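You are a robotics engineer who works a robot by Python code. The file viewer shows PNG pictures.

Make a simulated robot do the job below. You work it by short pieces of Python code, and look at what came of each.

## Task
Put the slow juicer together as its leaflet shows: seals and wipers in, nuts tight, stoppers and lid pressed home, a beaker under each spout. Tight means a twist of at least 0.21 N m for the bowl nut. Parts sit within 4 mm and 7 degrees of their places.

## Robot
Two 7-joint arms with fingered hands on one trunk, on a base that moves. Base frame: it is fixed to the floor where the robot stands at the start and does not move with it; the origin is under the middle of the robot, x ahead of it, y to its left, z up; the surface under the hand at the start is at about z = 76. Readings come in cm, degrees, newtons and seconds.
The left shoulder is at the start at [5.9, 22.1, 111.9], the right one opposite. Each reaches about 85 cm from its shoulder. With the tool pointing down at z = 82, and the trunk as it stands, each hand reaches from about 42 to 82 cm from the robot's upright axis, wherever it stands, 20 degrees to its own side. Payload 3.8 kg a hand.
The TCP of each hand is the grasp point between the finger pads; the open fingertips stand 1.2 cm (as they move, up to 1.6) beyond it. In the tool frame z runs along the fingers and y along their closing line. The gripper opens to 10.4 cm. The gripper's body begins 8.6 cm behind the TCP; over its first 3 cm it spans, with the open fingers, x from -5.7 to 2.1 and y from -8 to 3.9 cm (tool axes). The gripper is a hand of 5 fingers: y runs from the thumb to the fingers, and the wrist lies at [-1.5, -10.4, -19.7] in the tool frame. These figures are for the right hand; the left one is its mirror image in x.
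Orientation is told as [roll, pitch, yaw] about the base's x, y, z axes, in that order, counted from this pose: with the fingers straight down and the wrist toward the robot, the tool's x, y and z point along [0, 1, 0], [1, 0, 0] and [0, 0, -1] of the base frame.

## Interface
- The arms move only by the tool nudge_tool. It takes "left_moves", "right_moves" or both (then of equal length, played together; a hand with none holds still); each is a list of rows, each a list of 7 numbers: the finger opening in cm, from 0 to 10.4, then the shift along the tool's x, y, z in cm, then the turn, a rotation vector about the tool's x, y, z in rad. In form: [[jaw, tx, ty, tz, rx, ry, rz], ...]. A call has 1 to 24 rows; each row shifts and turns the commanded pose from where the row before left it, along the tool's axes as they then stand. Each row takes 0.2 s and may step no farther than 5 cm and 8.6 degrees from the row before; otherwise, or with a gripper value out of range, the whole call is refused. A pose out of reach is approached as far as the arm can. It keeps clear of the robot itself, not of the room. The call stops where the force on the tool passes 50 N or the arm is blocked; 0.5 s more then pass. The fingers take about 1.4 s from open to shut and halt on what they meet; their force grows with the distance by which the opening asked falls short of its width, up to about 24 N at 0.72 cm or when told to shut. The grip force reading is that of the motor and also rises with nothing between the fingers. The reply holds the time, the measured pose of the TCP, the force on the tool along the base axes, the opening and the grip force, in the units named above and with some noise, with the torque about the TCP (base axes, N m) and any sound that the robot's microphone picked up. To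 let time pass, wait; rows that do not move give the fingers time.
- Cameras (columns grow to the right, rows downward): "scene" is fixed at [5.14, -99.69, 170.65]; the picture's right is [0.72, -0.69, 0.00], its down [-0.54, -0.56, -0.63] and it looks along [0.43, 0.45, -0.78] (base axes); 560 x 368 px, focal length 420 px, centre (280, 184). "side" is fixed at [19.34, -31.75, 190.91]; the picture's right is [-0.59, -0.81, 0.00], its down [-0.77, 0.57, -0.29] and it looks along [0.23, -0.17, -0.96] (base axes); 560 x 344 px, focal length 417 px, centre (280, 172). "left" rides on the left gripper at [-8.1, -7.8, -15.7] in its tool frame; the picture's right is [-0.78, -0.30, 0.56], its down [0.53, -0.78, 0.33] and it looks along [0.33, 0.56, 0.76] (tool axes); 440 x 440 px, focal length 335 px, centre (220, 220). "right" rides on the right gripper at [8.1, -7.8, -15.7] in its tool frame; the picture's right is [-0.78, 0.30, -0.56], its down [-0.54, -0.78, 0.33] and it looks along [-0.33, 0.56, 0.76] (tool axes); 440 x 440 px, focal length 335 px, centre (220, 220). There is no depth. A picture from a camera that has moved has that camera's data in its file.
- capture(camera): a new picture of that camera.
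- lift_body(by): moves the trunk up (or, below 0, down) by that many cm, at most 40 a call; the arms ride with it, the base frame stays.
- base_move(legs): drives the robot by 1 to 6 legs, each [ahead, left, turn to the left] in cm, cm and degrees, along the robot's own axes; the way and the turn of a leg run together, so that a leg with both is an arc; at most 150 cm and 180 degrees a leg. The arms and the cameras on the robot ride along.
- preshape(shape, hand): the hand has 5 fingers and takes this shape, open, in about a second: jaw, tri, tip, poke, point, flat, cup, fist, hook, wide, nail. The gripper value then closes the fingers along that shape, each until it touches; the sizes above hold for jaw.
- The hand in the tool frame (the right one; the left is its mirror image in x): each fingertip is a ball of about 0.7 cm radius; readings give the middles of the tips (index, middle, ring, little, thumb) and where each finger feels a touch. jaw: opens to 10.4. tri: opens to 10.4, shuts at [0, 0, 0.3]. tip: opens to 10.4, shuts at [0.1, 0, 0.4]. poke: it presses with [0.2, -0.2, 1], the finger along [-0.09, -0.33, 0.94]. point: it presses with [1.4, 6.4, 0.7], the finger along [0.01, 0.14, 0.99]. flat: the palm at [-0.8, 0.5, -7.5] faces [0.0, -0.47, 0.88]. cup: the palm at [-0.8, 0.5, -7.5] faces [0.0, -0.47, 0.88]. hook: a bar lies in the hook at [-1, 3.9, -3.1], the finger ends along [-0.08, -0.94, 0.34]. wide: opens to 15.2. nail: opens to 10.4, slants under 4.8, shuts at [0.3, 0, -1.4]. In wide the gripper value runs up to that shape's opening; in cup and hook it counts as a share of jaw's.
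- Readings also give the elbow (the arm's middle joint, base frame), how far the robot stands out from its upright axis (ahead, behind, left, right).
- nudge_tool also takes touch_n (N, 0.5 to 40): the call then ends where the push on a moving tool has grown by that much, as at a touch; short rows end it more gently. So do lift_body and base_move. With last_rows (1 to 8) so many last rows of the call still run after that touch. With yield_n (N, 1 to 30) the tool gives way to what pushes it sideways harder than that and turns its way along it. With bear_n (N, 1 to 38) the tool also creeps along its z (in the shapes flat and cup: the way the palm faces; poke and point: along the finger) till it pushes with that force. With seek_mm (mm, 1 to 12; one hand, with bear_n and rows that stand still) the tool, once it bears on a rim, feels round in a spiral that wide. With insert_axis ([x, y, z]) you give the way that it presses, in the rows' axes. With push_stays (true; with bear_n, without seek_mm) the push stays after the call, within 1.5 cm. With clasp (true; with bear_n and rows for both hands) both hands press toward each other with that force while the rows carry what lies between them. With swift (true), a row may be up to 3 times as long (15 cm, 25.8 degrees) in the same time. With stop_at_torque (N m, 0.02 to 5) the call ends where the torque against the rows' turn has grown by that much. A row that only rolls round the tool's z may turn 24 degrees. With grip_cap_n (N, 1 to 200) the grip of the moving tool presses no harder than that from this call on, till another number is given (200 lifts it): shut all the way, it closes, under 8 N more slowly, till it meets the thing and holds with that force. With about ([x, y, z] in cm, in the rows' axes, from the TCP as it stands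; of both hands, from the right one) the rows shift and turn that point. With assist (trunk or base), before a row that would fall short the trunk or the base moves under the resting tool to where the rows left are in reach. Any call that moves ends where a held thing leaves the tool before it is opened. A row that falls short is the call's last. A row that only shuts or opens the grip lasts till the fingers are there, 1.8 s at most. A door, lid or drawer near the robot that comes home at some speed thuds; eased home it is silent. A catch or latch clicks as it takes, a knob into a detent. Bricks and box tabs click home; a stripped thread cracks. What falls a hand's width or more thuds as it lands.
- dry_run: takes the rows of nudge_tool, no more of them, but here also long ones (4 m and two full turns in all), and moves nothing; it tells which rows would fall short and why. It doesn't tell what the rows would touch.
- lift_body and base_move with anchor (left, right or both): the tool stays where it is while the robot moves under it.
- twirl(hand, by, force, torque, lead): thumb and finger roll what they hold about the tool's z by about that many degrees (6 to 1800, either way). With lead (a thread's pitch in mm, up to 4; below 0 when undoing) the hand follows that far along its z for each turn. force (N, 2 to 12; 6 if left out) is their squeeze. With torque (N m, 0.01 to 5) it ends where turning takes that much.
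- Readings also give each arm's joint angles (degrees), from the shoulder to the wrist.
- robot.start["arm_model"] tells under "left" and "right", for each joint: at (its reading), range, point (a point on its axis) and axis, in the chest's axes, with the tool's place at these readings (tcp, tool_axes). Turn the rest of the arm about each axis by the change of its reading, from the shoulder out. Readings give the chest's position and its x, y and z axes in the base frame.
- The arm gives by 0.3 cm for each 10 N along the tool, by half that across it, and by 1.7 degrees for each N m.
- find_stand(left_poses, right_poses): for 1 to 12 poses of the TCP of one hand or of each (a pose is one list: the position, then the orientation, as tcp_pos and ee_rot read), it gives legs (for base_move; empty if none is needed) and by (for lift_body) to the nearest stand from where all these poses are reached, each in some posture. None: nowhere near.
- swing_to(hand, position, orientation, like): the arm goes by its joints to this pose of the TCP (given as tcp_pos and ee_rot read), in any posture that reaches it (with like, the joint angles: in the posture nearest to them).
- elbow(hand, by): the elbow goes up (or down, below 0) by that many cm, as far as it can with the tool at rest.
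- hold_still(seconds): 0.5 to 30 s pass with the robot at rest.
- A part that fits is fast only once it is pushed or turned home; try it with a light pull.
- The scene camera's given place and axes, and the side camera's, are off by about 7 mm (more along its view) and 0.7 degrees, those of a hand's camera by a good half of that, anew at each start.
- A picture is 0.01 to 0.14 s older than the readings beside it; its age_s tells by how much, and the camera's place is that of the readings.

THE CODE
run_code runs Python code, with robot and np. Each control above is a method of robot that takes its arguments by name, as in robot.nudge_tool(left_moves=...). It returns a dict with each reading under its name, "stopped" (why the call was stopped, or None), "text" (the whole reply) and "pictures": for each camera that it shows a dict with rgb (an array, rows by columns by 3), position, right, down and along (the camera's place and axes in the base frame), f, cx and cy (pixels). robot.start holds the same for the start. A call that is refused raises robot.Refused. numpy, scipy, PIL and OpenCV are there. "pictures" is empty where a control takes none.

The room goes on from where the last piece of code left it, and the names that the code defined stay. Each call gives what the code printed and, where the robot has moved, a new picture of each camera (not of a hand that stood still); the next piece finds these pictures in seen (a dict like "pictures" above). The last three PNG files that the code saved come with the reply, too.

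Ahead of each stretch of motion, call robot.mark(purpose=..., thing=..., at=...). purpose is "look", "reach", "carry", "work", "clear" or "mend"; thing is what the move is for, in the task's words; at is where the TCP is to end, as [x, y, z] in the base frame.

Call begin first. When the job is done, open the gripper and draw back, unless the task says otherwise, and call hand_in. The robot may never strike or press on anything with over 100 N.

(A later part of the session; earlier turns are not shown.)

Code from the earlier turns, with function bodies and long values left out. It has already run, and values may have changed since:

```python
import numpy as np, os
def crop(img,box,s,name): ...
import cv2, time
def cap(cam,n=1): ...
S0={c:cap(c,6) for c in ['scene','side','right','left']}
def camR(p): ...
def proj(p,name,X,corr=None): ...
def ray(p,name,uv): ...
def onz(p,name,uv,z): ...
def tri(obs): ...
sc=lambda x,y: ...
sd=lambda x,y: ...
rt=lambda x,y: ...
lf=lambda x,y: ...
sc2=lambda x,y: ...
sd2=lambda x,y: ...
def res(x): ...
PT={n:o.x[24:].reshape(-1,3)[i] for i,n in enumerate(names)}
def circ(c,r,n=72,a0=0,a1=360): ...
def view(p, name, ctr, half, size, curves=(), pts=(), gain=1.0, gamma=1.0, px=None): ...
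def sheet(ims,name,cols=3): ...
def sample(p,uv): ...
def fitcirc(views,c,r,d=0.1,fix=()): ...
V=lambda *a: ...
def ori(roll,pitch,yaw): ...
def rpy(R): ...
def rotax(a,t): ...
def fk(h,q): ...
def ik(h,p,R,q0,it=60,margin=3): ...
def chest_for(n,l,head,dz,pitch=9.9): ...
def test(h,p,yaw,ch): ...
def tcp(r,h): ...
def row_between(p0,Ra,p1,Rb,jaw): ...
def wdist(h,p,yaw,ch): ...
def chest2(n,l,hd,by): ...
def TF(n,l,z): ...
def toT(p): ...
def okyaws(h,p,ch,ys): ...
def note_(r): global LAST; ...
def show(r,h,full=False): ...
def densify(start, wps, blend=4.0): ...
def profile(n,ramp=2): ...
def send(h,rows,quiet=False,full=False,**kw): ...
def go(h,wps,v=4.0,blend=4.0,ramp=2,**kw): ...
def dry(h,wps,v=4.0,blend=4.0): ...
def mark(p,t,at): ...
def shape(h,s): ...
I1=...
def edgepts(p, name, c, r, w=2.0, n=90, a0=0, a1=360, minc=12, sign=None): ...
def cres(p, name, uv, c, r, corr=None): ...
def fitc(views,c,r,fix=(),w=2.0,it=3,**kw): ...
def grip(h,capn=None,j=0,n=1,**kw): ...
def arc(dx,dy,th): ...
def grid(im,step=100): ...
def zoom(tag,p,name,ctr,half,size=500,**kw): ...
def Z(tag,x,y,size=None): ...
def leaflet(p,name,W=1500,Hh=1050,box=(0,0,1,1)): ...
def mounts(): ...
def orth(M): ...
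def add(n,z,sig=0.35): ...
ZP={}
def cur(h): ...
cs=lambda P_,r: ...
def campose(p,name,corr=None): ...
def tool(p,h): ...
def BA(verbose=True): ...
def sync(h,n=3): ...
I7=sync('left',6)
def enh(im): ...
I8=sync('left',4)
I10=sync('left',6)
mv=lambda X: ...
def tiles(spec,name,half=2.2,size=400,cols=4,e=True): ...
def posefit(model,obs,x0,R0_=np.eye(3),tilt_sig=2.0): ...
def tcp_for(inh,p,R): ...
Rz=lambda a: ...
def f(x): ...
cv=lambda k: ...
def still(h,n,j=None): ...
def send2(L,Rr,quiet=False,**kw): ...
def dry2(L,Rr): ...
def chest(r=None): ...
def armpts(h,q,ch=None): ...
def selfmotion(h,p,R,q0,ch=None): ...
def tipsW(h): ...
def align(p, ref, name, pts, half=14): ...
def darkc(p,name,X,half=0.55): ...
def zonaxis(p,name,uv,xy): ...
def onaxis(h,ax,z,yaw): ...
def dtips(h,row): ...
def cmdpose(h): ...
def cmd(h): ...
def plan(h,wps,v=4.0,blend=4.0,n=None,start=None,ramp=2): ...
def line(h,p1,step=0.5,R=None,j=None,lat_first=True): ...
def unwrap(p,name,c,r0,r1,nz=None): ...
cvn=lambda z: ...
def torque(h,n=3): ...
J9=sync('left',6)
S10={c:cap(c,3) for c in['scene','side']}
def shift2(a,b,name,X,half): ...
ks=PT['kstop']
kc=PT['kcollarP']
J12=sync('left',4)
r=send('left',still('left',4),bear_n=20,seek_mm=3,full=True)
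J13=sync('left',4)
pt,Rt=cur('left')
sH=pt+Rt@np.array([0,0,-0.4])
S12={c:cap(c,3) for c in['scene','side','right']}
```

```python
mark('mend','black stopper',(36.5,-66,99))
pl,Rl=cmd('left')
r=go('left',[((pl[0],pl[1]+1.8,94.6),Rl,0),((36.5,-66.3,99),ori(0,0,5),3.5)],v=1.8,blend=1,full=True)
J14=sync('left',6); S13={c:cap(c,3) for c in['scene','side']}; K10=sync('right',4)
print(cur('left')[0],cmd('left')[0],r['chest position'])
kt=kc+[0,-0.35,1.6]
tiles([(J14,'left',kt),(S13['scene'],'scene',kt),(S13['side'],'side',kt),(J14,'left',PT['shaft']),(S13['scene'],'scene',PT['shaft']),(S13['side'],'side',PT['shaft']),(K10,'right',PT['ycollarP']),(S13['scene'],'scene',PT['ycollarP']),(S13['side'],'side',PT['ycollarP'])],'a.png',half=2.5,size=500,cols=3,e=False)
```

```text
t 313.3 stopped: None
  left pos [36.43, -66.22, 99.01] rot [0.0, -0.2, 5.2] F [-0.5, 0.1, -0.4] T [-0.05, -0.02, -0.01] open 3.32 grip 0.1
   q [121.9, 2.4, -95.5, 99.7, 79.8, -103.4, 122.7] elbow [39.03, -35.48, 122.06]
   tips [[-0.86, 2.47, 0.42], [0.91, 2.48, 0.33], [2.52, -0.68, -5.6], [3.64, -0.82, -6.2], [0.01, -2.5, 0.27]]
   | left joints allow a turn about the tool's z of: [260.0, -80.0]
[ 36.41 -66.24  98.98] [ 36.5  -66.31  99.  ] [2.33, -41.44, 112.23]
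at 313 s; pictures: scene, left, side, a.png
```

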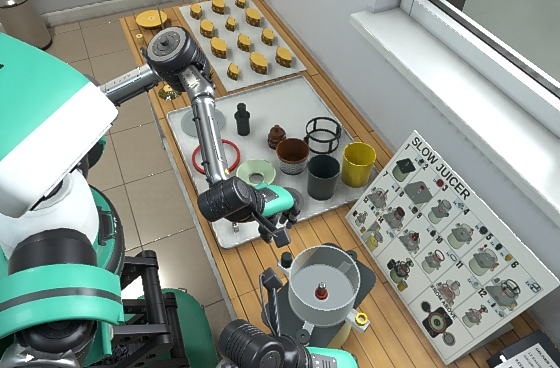

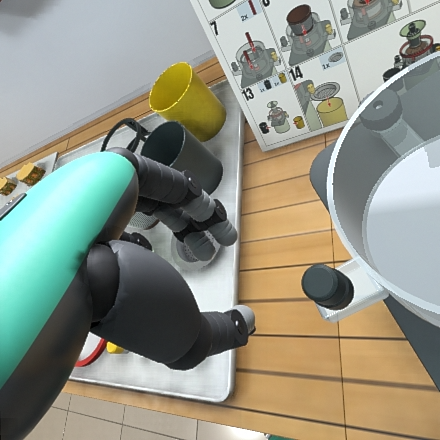

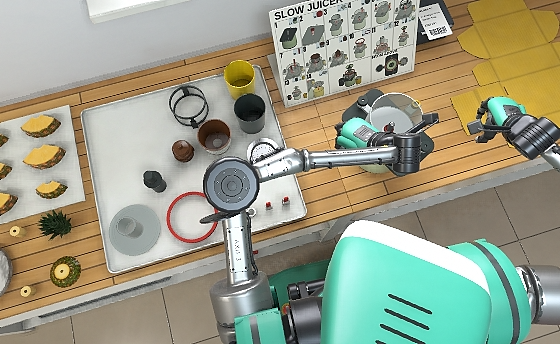

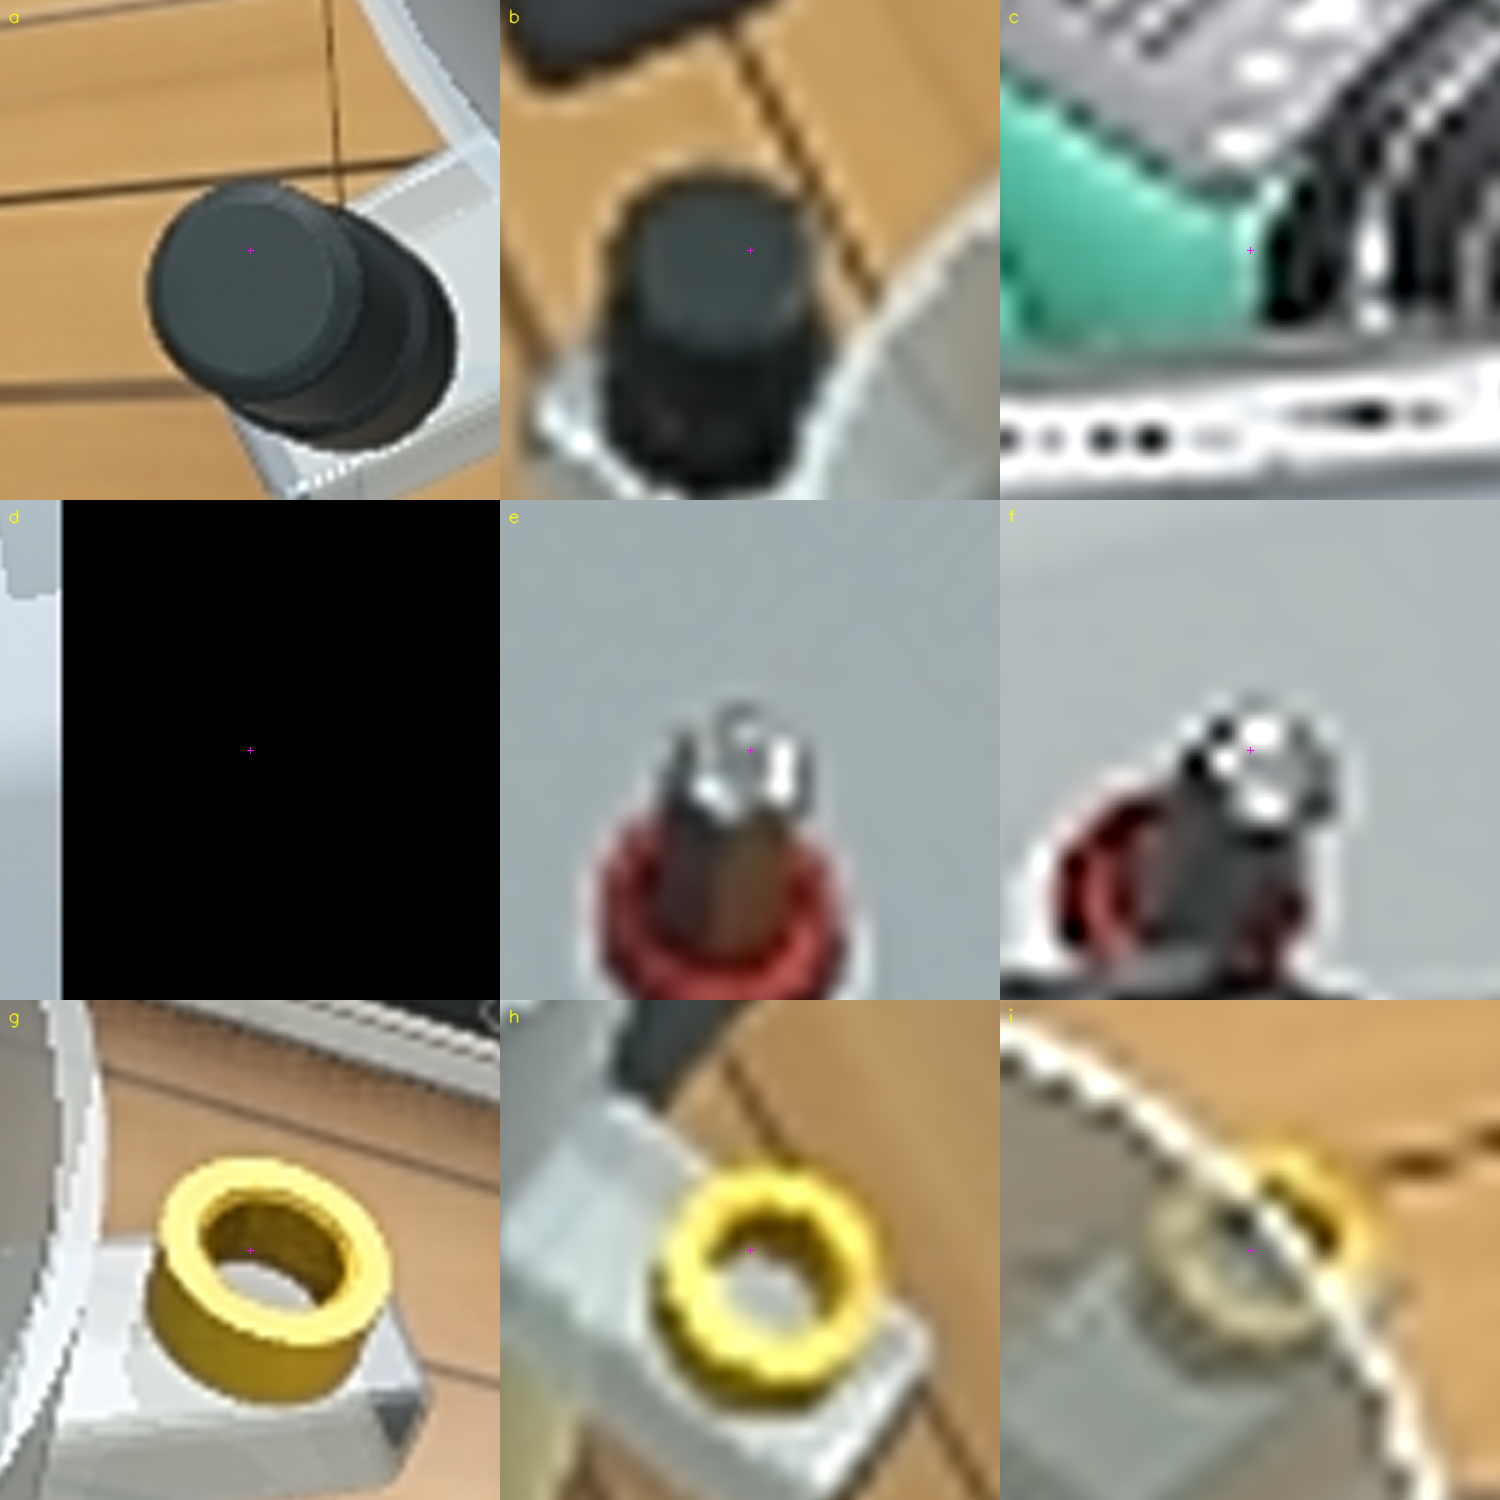

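```python
add('kstopP',Z('a',246,284),0.3); add('kstopP',Z('b',222,258),0.4); PT['kstopP']=kt
add('shaft2',Z('e',241,268),0.4); add('shaft2',Z('f',265,268),0.4); PT['shaft2']=PT['shaft'].copy(); ZP['shaft2']=(PT['shaft'][2],0.03)
add('ycol2',Z('g',275,250),0.25); add('ycol2',Z('h',272,272),0.3); add('ycol2',Z('i',263,248),0.5); PT['ycol2']=PT['ycollarP'].copy()
BA(verbose=['kstopP','shaft2','shaft','ycol2','ycollarP','kcollarP'])
kp=PT['kstopP']
sheet([zoom('a',J14,'left',kp-[0,0,1.2],2.2,750,curves=[circ(kp,0.88),circ(np.r_[kp[:2],93.38],1.03),circ(np.r_[kp[:2],93.38],1.15)],gamma=0.5),zoom('b',J9,'left',ks-[0,0,1.2],2.2,750,curves=[circ(ks,0.88),circ(ks-[0,0,1.6],1.03)],gamma=0.5)],'a.png',2)
```

```text
scene [-0.06 -0.05  0.83 -0.03 -0.11 -0.13] +- [0.27 0.28 0.27 0.15 0.14 0.16]
side [ 0.05  0.07 -0.77  0.05  0.07  0.02] +- [0.39 0.41 0.18 0.21 0.18 0.08]
right [-0.03  0.21 -0.53 -0.06  0.13 -0.05] +- [0.09 0.07 0.1  0.1  0.12 0.07]
left [ 0.07  0.24  0.28 -0.35 -0.28  0.09] +- [0.07 0.06 0.11 0.12 0.11 0.09]
shaft [ 36.21 -79.15  94.42] [0.04 0.04 0.11] [('sc', [0.2, 0.3]), ('si', [0.2, 0.5]), ('le', [-0.2, -0.1]), ('sc', [0.3, 0.1]), ('le', [-0.0, 0.1]), ('ri', [0.3, -0.3]), ('le', [0.1, 0.0]), ('ri', [-0.2, 0.1]), ('le', [0.1, -0.1])]
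ycollarP [ 36.84 -88.18  93.44] [0.05 0.05 0.12] [('ri', [0.3, 0.1]), ('sc', [-0.5, 0.1]), ('le', [0.0, 0.1]), ('le', [-0.1, 0.1]), ('ri', [0.0, -0.1])]
kcollarP [ 35.57 -69.95  93.34] [0.1  0.09 0.21] [('sc', [0.2, -0.1]), ('si', [0.1, 0.2])]
kstopP [ 35.32 -70.11  94.84] [0.26 0.22 0.75] [('le', [0.0, -0.0]), ('sc', [-0.1, 0.0])]
shaft2 [ 36.  -79.2  94.4] [0.08 0.08 0.03] [('sc', [-0.0, -0.0]), ('si', [0.0, -0.1])]
ycol2 [ 36.88 -88.45  93.33] [0.1  0.06 0.19] [('ri', [0.0, 0.0]), ('sc', [-0.0, -0.1]), ('si', [0.0, -0.3])]
at 313 s; pictures: a.png
```

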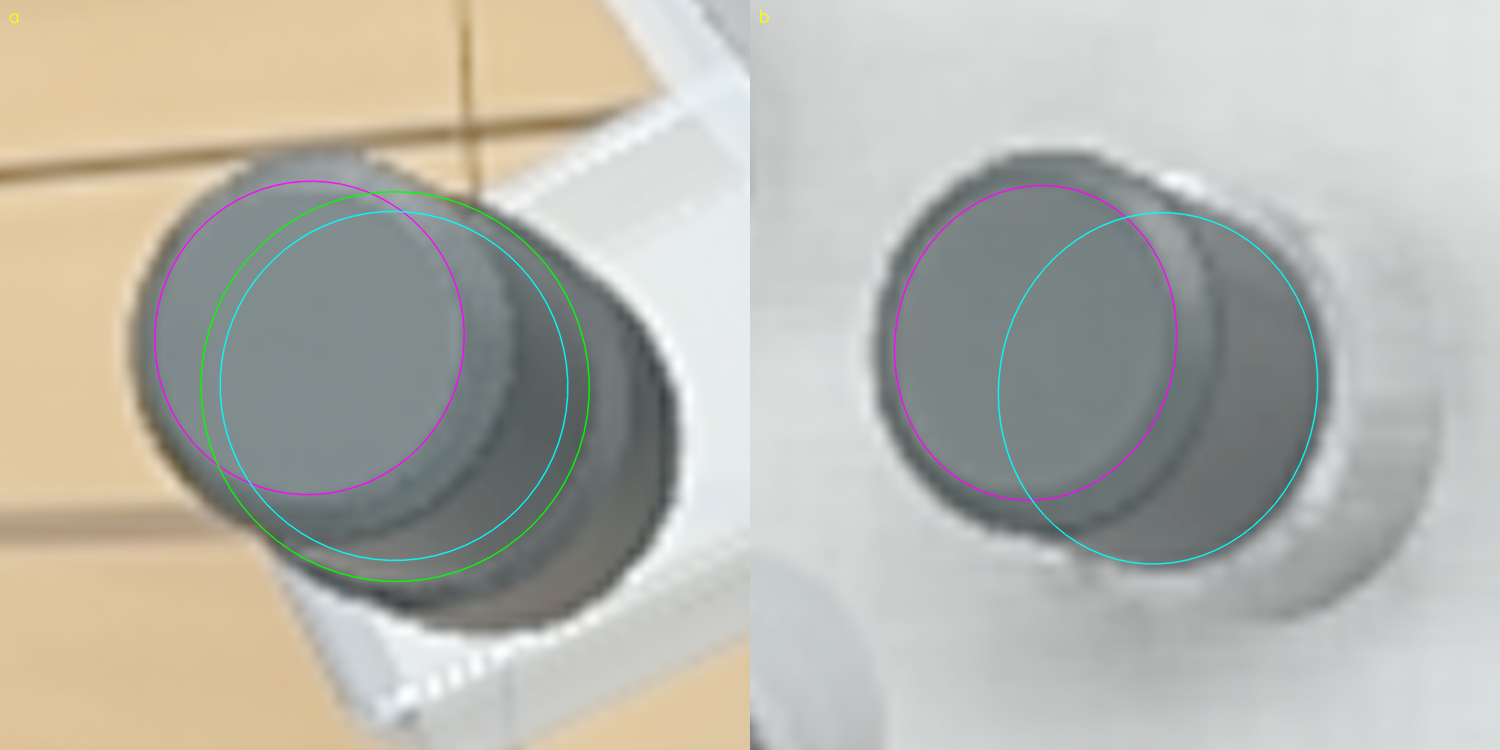

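```python
def toolgrid(p,h,x,size=750,px=(190,250,110)):
    pt,Rt=tool(p,h); cv=[]
    im=view(p,h,None,0,size,px=px,gamma=0.7); o,s=view.last
    for y in range(-7,9):
        q=(proj(p,h,np.array([pt+Rt@[x,y,z] for z in(-9,2)]))-o)*s; cv2.line(im,tuple(q[0].astype(int)),tuple(q[1].astype(int)),(0,255,255) if y%5==0 else (0,120,255),1,cv2.LINE_AA); cv2.putText(im,str(y),tuple(q[1].astype(int)),0,0.45,(255,255,0),1,cv2.LINE_AA)
    for z in range(-9,3):
        q=(proj(p,h,np.array([pt+Rt@[x,y,z] for y in(-7,8)]))-o)*s; cv2.line(im,tuple(q[0].astype(int)),tuple(q[1].astype(int)),(255,0,255) if z%5==0 else (255,120,120),1,cv2.LINE_AA); cv2.putText(im,str(z),tuple(q[1].astype(int)),0,0.45,(255,255,255),1,cv2.LINE_AA)
    return im
sheet([toolgrid(S0['left'],'left',-0.6,px=(170,200,70)),toolgrid(I1,'left',-0.9,px=(180,210,70)),toolgrid(S0['left'],'left',0,px=(200,330,100)),toolgrid(I1,'left',0,px=(190,300,100))],'a.png',2)
cg=PT['cage']
sheet([view(I10,'left',cg-[0,0,2.5],8,750,gamma=0.55),view(I8,'left',cg-[0,0,2.5],8,750,gamma=0.55),view(I1,'left',cg-[0,0,2.5],8,750,gamma=0.55),view(S0['right'],'right',cg-[0,0,2.5],8,750,gamma=0.55)],'b.png',2)
```

```text
at 313 s; pictures: a.png, b.png
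```

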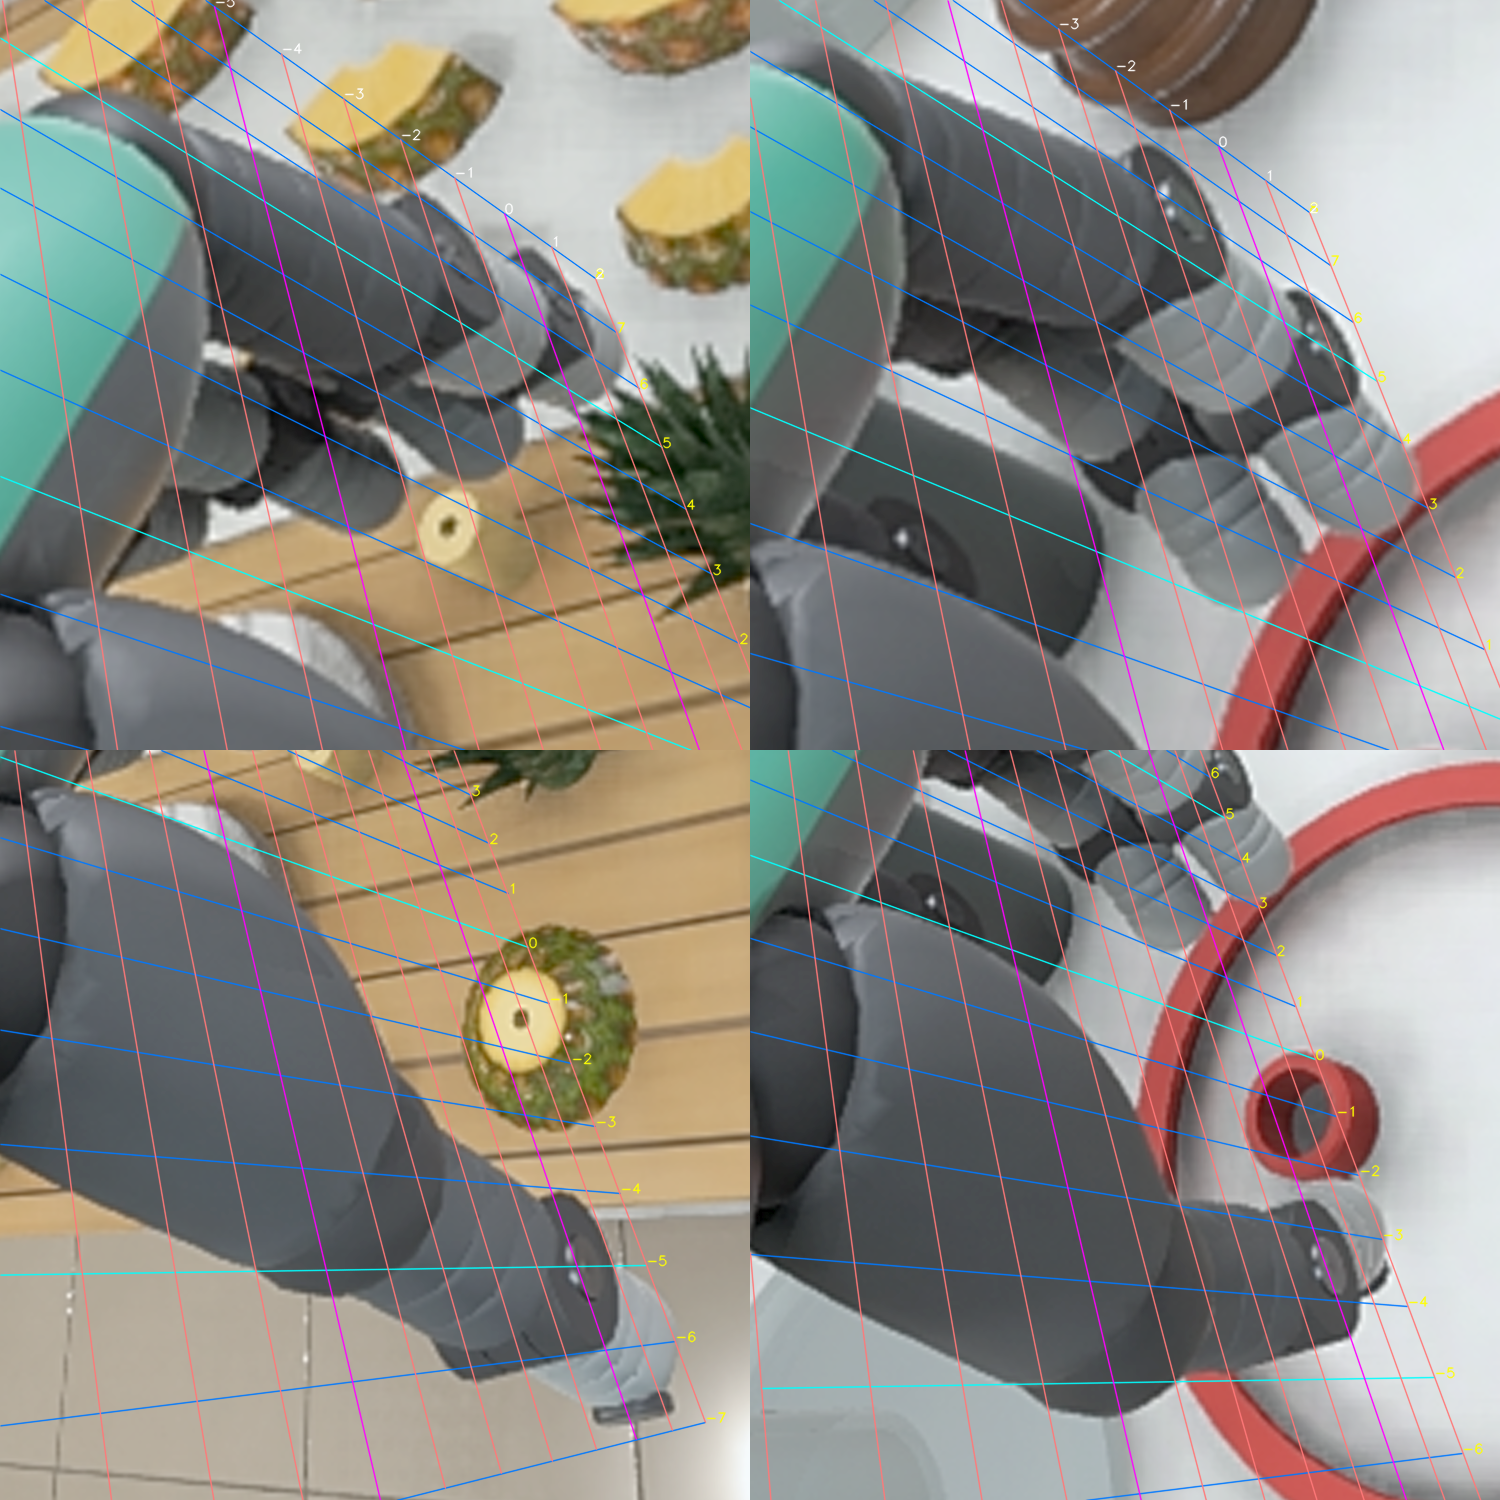

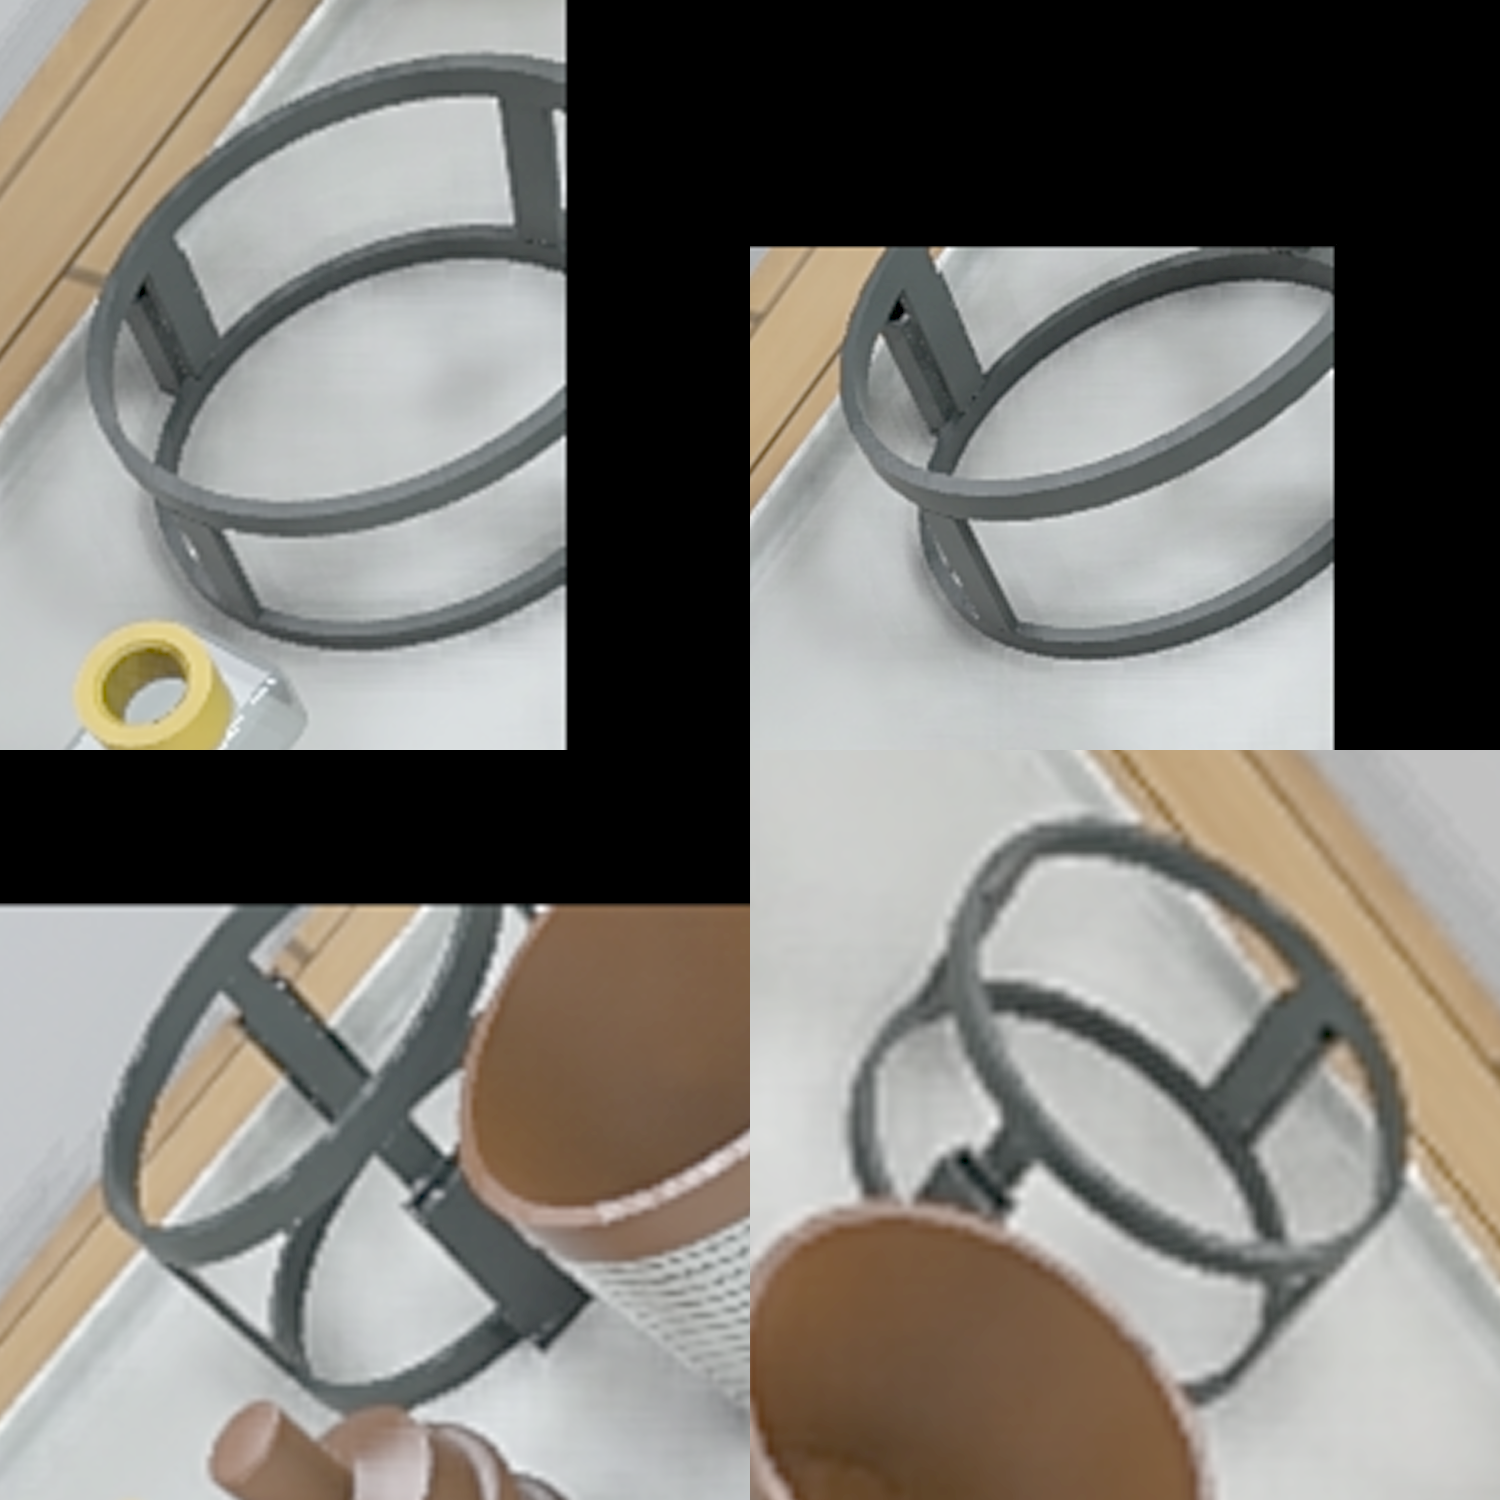

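```python
def cagecurves(c,th,ro=5.4,ri=5.1,hz=3.6,h=5.35,R=None):
    R=Rz(th) if R is None else R
    cs=[circ((0,0,0),ro),circ((0,0,0),ri),circ((0,0,-h),ro)]
    for a in(0,90,180,270):
        cs.append(np.array([[ri,-.55,-0.6],[ri,-.55,-h+0.6],[ri,.55,-h+0.6],[ri,.55,-0.6]])@Rz(a).T)
    for a in(0,180):
        cs.append(np.array([[ro,-.8,hz-h],[6.15,-.8,hz-h],[6.15,.8,hz-h],[ro,.8,hz-h],[ro,-.8,hz-h],[6.15,-.8,hz-h],[6.15,-.8,-h],[6.15,.8,-h],[6.15,.8,hz-h]])@Rz(a).T)
    return [np.array(c)+x@R.T for x in cs]
def arc_far(p,name,c,span=70):
    t,_=campose(p,name); a=np.degrees(np.arctan2(c[1]-t[1],c[0]-t[0])); return dict(a0=a-span,a1=a+span)
def arc_near(p,name,c,span=70):
    t,_=campose(p,name); a=np.degrees(np.arctan2(t[1]-c[1],t[0]-c[0])); return dict(a0=a-span,a1=a+span)
VV=[(I10,'left'),(I7,'left'),(S0['right'],'right'),(S0['side'],'side'),(S0['scene'],'scene'),(I1,'left')]
co=fitc([(p,n,arc_far(p,n,cg,80)) for p,n in VV],cg,5.4,w=2,sign=(1,1,1)); print(co,fitc.rms)
ci=fitc([(p,n,arc_near(p,n,cg,70)) for p,n in VV[:3]+VV[5:]],co[:3],5.1,fix=(0,1,2),w=2,sign=(-1,-1,-1)); print(ci,fitc.rms)
cvs=cagecurves(co[:3],-18,co[3],ci[3])
sheet([view(p,n,cg-[0,0,2.5],8,500,cvs,gamma=0.55) for p,n in [(I10,'left'),(I1,'left'),(S0['right'],'right'),(S0['side'],'side'),(S0['scene'],'scene'),(S13['scene'],'scene')]],'a.png',3)
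```

```text
[ 78.54 -41.89  82.17   5.08] 0.212071117149486
[ 78.54 -41.89  82.17   5.02] 0.27808822186271664
at 313 s; pictures: a.png
```

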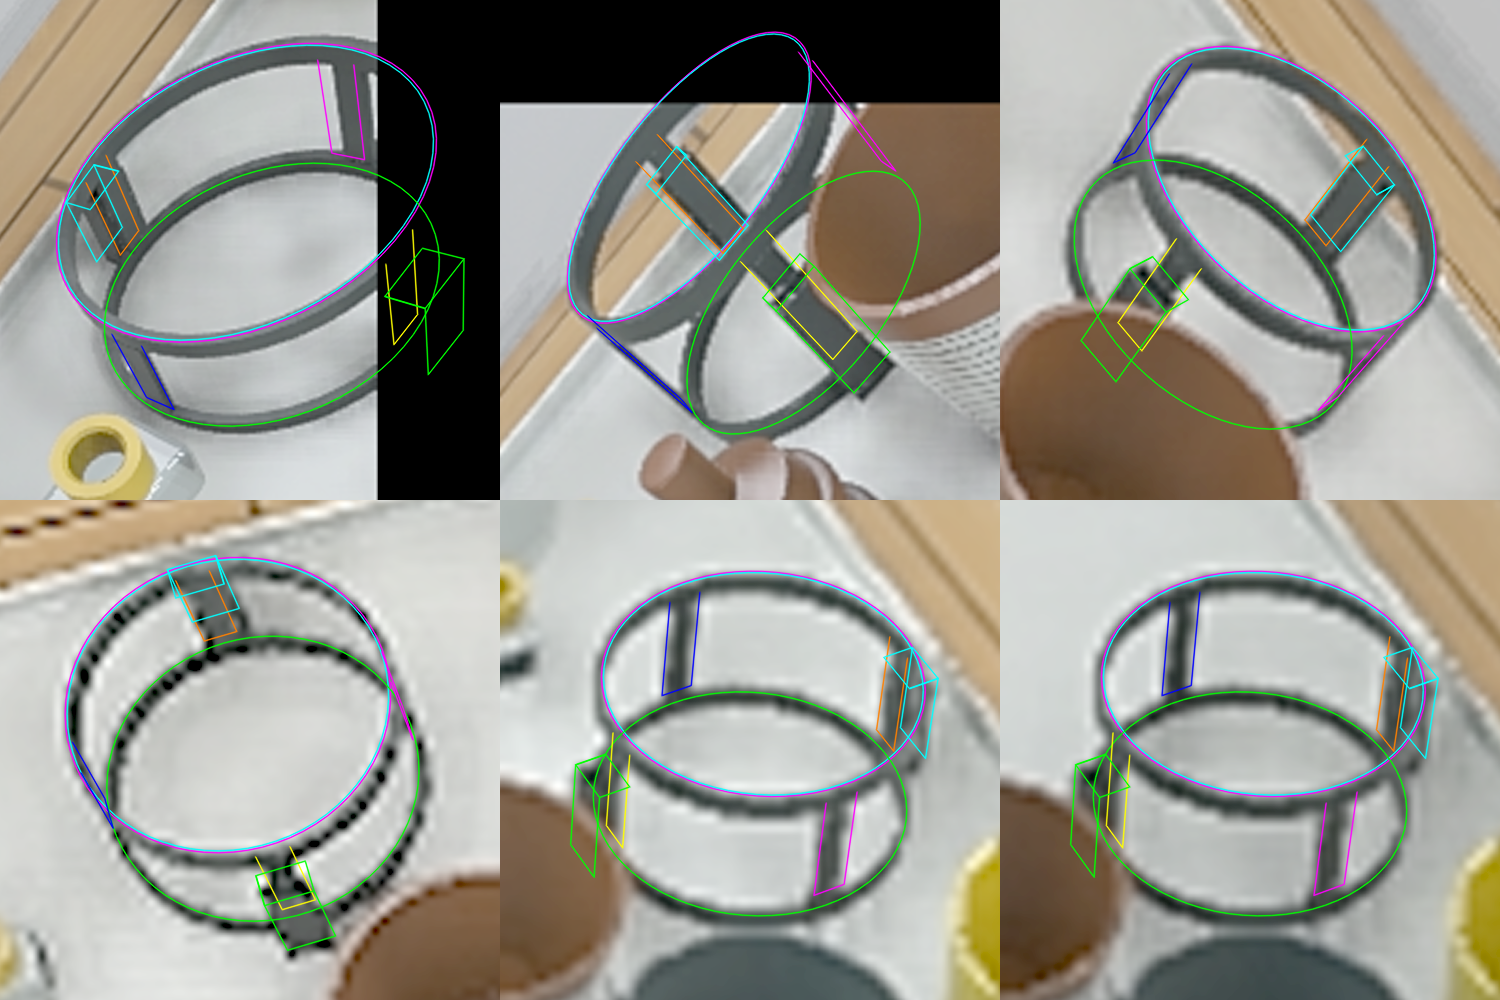

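```python
ys=PT['ystop']; cgc=np.array([78.4,-41.95,81.85])
wpL=[((55,-52,99),-25,5.5),((cgc[0],cgc[1],95),-45,6),((cgc[0],cgc[1],87),-45,6)]
wpR=[((30,-82,105),-20),((40,-55,102),5),((ys[0],ys[1],94),12),((ys[0],ys[1],85),12)]
L2=plan('left',wpL,v=4,blend=6); R2=plan('right',wpR,v=4.5,blend=6)
d=dry2(L2,still('right',3)+R2)
d=robot.dry_run(left_moves=plan('left',wpL+[((cgc[0],cgc[1],80),-45)],n=10)); print(d['text'].split('\n')[0])
```

```text
22 ['every row is in reach']
every row is in reach
at 313 s; pictures: scene, side
```

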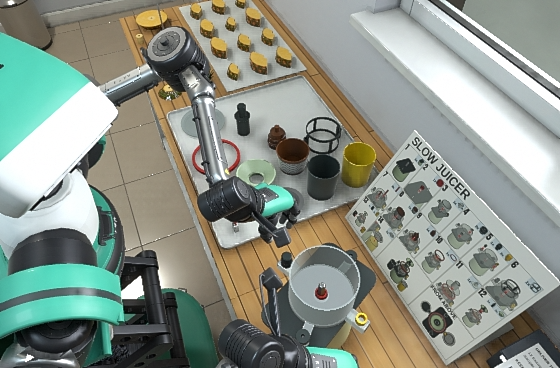

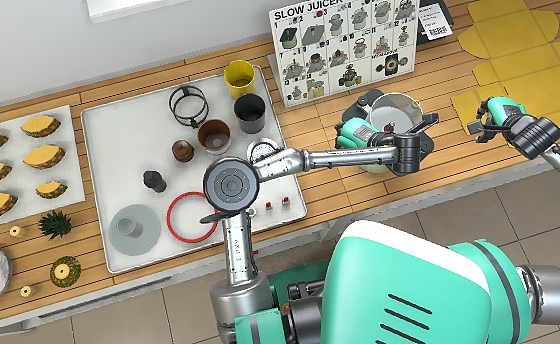

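```python
mark('reach','yellow stopper',(ys[0],ys[1],78.95))
shape('right','tri')
wpR=[((30,-82,105),-20,8),((40,-55,102),5,4.5),((ys[0],ys[1],94),12,4),((ys[0],ys[1],85),12,4)]
L2=plan('left',wpL,v=4,blend=6); R2=plan('right',wpR,v=4.5,blend=6)
r=send2(L2,still('right',3)+R2)
J15=sync('left',6); K11=sync('right',6); S14={c:cap(c,3) for c in['scene','side']}
print(cur('right')[0],cmd('right')[0],cur('left')[0],cmd('left')[0])
tiles([(K11,'right',PT[k]) for k in('ystop','wip1','wip2')],'a.png',half=3,size=500,cols=3,e=False)
cvs=cagecurves(cgc,-19.5,5.35,5.05)
sheet([view(J15,'left',cgc-[0,0,2.5],8,1000,cvs,gamma=0.55)],'b.png')
```

```text
tri 9.49 [[0.72, 5.53, 0.45], [-0.94, 5.37, 0.38], [-2.5, -0.7, -5.46], [-3.67, -0.83, -6.22], [0.03, -5.84, 0.23]]
t 324.1 stopped: None
  left pos [78.45, -41.99, 87.04] rot [0.0, 0.0, -44.9] F [-0.4, -0.4, 1.2] T [0.0, 0.03, 0.02] open 6.01 grip 0.1
   q [98.5, 41.5, -95.8, 52.7, 100.8, -47.4, -12.9] elbow [43.94, -17.08, 110.5]
  right pos [43.55, -33.85, 85.04] rot [0.1, -0.3, 12.0] F [0.2, -0.5, -1.0] T [-0.06, -0.01, -0.04] open 4.03 grip 0.0
   q [84.3, -6.1, -90.3, 97.8, 39.9, -79.3, 69.3] elbow [24.58, -69.2, 103.47]
   | left joints allow a turn about the tool's z of: [20.0, -90.0]
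   | right joints allow a turn about the tool's z of: [50.0, -120.0]
[ 43.52 -33.83  85.01] [ 43.45 -33.92  85.  ] [ 78.48 -42.07  87.01] [ 78.38 -41.94  87.  ]
at 324 s; pictures: scene, right, left, side, a.png, b.png
```

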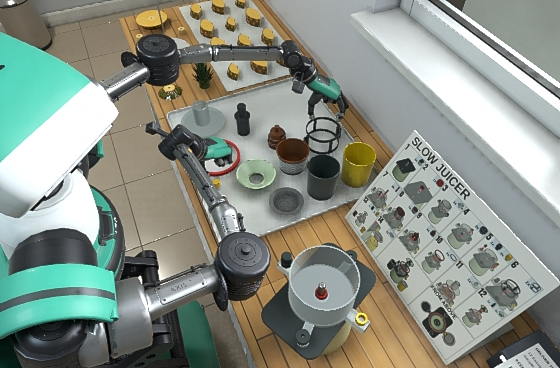

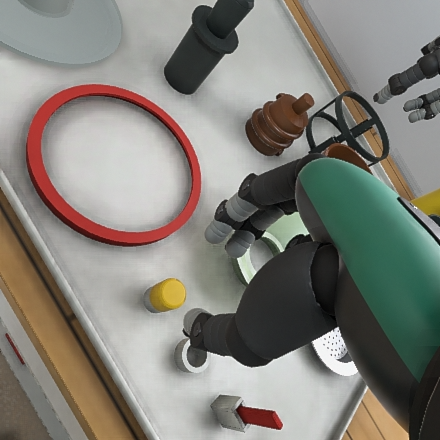

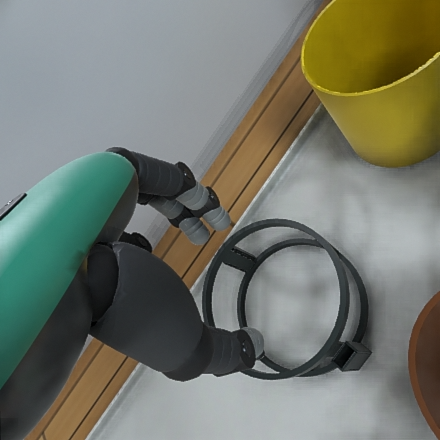

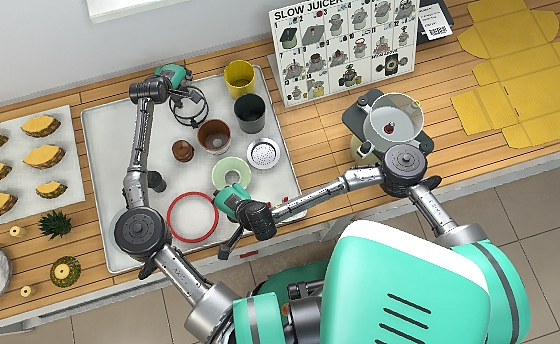

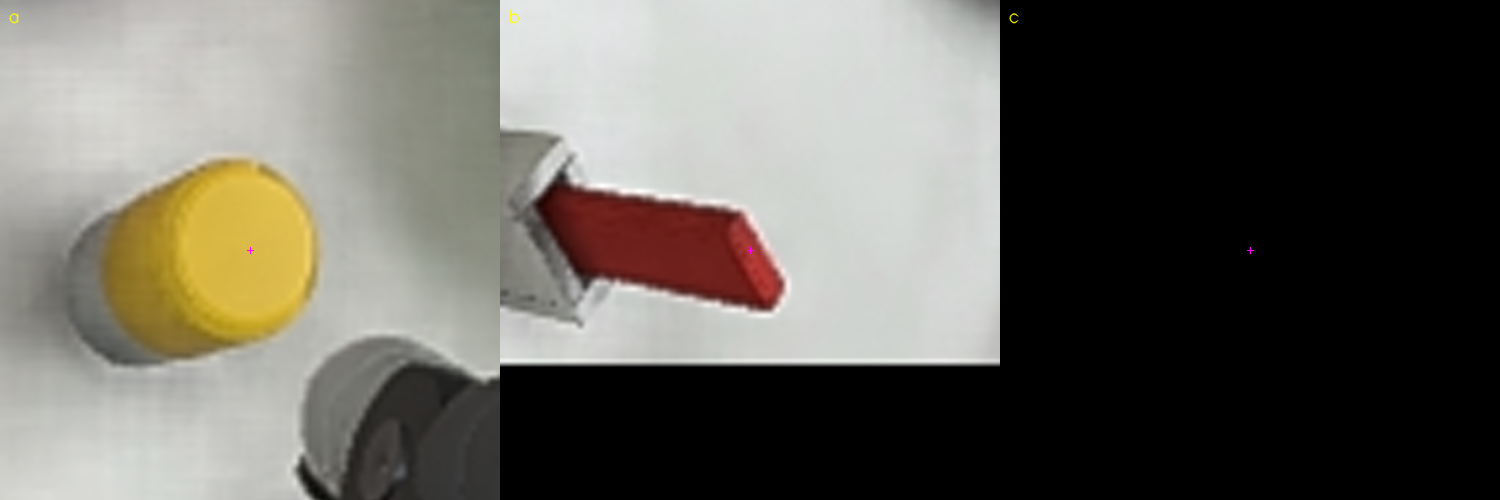

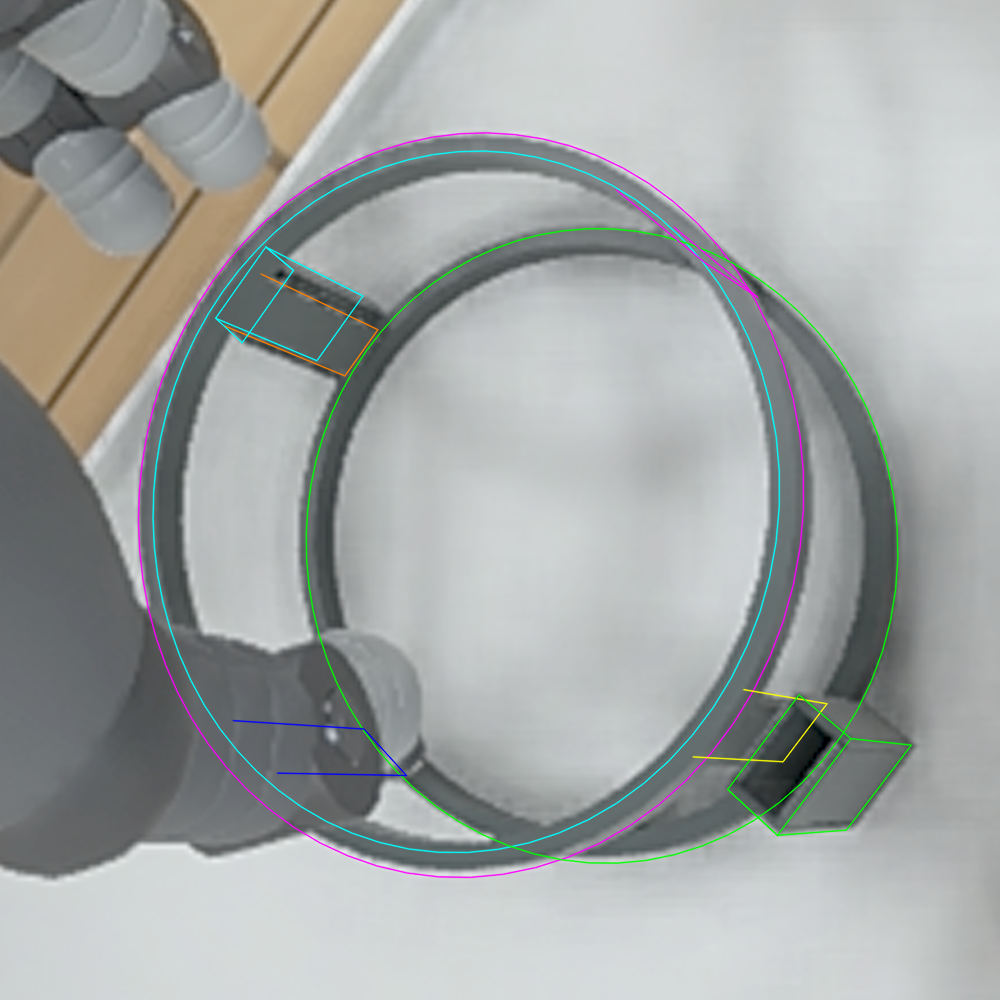

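```python
add('ystop',Z('a',246,241),0.3); add('wip1',Z('b',259,256),0.4)
BA(verbose=['ystop','wip1','ycol2','shaft2'])
ys=PT['ystop']
r=send('right',plan('right',[((ys[0]-0.03,ys[1]+0.0,78.95),12,3.8)],v=2.0)+[[0,0,0,0,0,0,0]],grip_cap_n=200,full=True)
K12=sync('right',4); print(cur('right')[0],cmd('right')[0])
sheet([zoom('a',K12,'right',ys,3.5,700,curves=[circ(ys,0.88),circ(ys-[0,0,1.8],1.05)],pts=tipsW('right'),gamma=0.8)],'a.png')
yc=PT['ycol2']; pr,_=cmd('right')
wpR=[((pr[0],pr[1],90),12),((41,-60,104),10),((yc[0]+0.5,yc[1]+3,104),6),((yc[0],yc[1],102.5),6),((yc[0],yc[1],97.8),6)]
d=dry('right',wpR,v=4.6,blend=5)
```

```text
scene [-0.06 -0.04  0.82 -0.02 -0.11 -0.13] +- [0.26 0.28 0.27 0.14 0.14 0.16]
side [ 0.04  0.07 -0.79  0.05  0.07  0.03] +- [0.38 0.41 0.17 0.21 0.18 0.08]
right [-0.01  0.22 -0.51 -0.05  0.1  -0.04] +- [0.08 0.07 0.1  0.1  0.12 0.07]
left [ 0.07  0.25  0.26 -0.3  -0.29  0.11] +- [0.07 0.06 0.1  0.12 0.11 0.09]
ystop [ 43.54 -33.86  79.32] [0.05 0.05 0.13] [('sc', [-0.1, -0.1]), ('si', [0.0, -0.1]), ('ri', [-0.2, -0.9]), ('ri', [-0.2, -0.1]), ('le', [0.1, -0.3]), ('ri', [-0.0, 0.2])]
wip1 [ 40.2  -43.29  82.66] [0.05 0.04 0.12] [('sc', [0.4, 0.4]), ('si', [-0.3, -0.7]), ('ri', [0.2, 0.3]), ('ri', [0.2, -0.0]), ('le', [-0.0, 0.5]), ('ri', [-0.0, -0.2])]
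shaft2 [ 36.  -79.2  94.4] [0.08 0.08 0.03] [('sc', [-0.0, -0.0]), ('si', [0.0, -0.1])]
ycol2 [ 36.87 -88.45  93.33] [0.1  0.06 0.18] [('ri', [-0.0, 0.0]), ('sc', [-0.0, -0.0]), ('si', [0.0, -0.3])]
t 327.3 stopped: None
  right pos [43.38, -33.85, 79.06] rot [-0.1, -0.1, 12.0] F [0.2, 0.0, 0.2] T [-0.03, 0.02, 0.0] open 1.25 grip 24.3
   q [76.2, -5.7, -93.5, 94.6, 31.8, -75.7, 68.6] elbow [23.35, -69.0, 99.35]
   tips [[0.96, 1.26, 0.46], [-0.92, 1.33, 0.39], [-2.48, -0.63, -6.05], [-3.66, -0.79, -6.72], [-0.01, -1.53, 0.3]]
   | right_touch: [[0.67, 0.97, 0.37], [-0.55, 0.96, 0.48], -, -, [0.01, -1.03, 0.29]]
   | right joints allow a turn about the tool's z of: [50.0, -110.0]
[ 43.35 -33.92  79.01] [ 43.54 -33.88  79.  ]
19 rows: every row is in reach
at 327 s; pictures: scene, right, side, a.png
```

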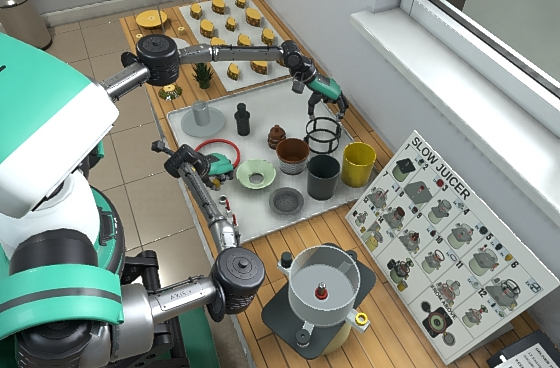

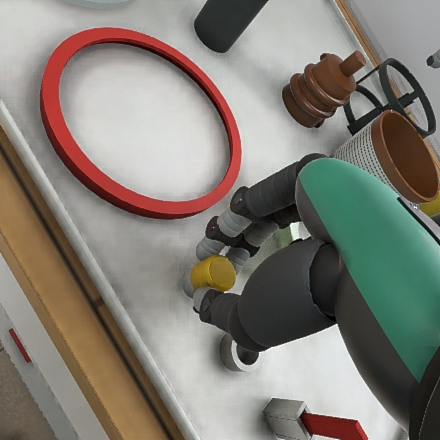

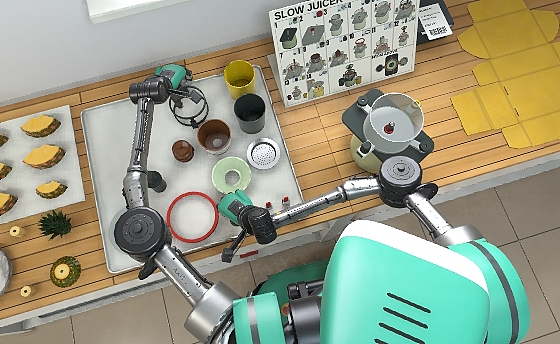

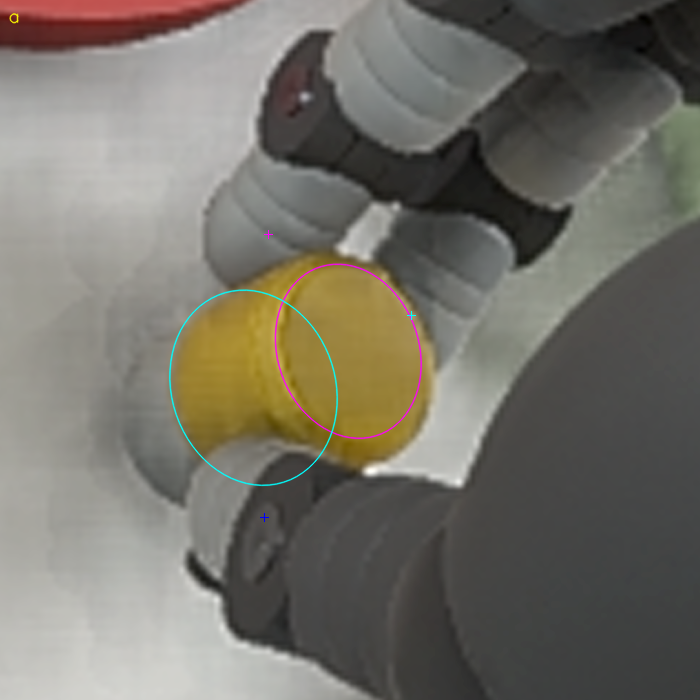

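```python
mark('carry','yellow stopper',(yc[0],yc[1],94.7))
r=go('right',wpR,v=4.6,blend=5,full=True)
K13=sync('right',6); pt,Rt=cur('right'); print(pt,rpy(Rt),cmd('right')[0]); S15={c:cap(c,3) for c in['scene','side']}
sH=pt+Rt@np.array([0.03,0.05,-0.32])
sheet([zoom('a',K13,'right',sH-[0,0,2.5],4,750,curves=[circ(sH,0.88),circ(sH-[0,0,1.8],1.05),circ(yc,1.2),circ(yc,0.75)],gamma=0.9),zoom('b',S15['scene'],'scene',sH-[0,0,2.5],4,750,curves=[circ(sH,0.9),circ(yc,1.2)],gamma=0.9),
zoom('c',K13,'right',PT['shaft2'],2,750,pts=[PT['shaft2']]),zoom('d',S15['side'],'side',sH-[0,0,2.5],4,750,curves=[circ(sH,0.9),circ(yc,1.2)],gamma=0.9)],'a.png',2)
```

```text
t 332.2 stopped: None
  right pos [36.94, -88.58, 97.69] rot [0.0, 0.2, 6.2] F [0.3, 0.1, 0.3] T [0.01, -0.01, 0.0] open 1.04 grip 23.9
   q [76.2, 73.8, -52.7, 108.3, 87.1, -68.6, 1.6] elbow [-5.13, -92.36, 108.67]
   tips [[0.97, 1.15, 0.39], [-0.71, 1.31, 0.37], [-2.51, -0.39, -6.62], [-3.77, -0.54, -7.09], [-0.07, -1.44, 0.29]]
   | right_touch: [[0.82, 0.8, 0.44], [-0.48, 1.0, 0.56], -, -, [0.02, -1.05, 0.35]]
   | right joints allow a turn about the tool's z of: [180.0, -160.0]
[ 36.82 -88.58  97.73] [-0.04  0.27  6.05] [ 36.85 -88.45  97.7 ]
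at 332 s; pictures: scene, right, side, a.png
```

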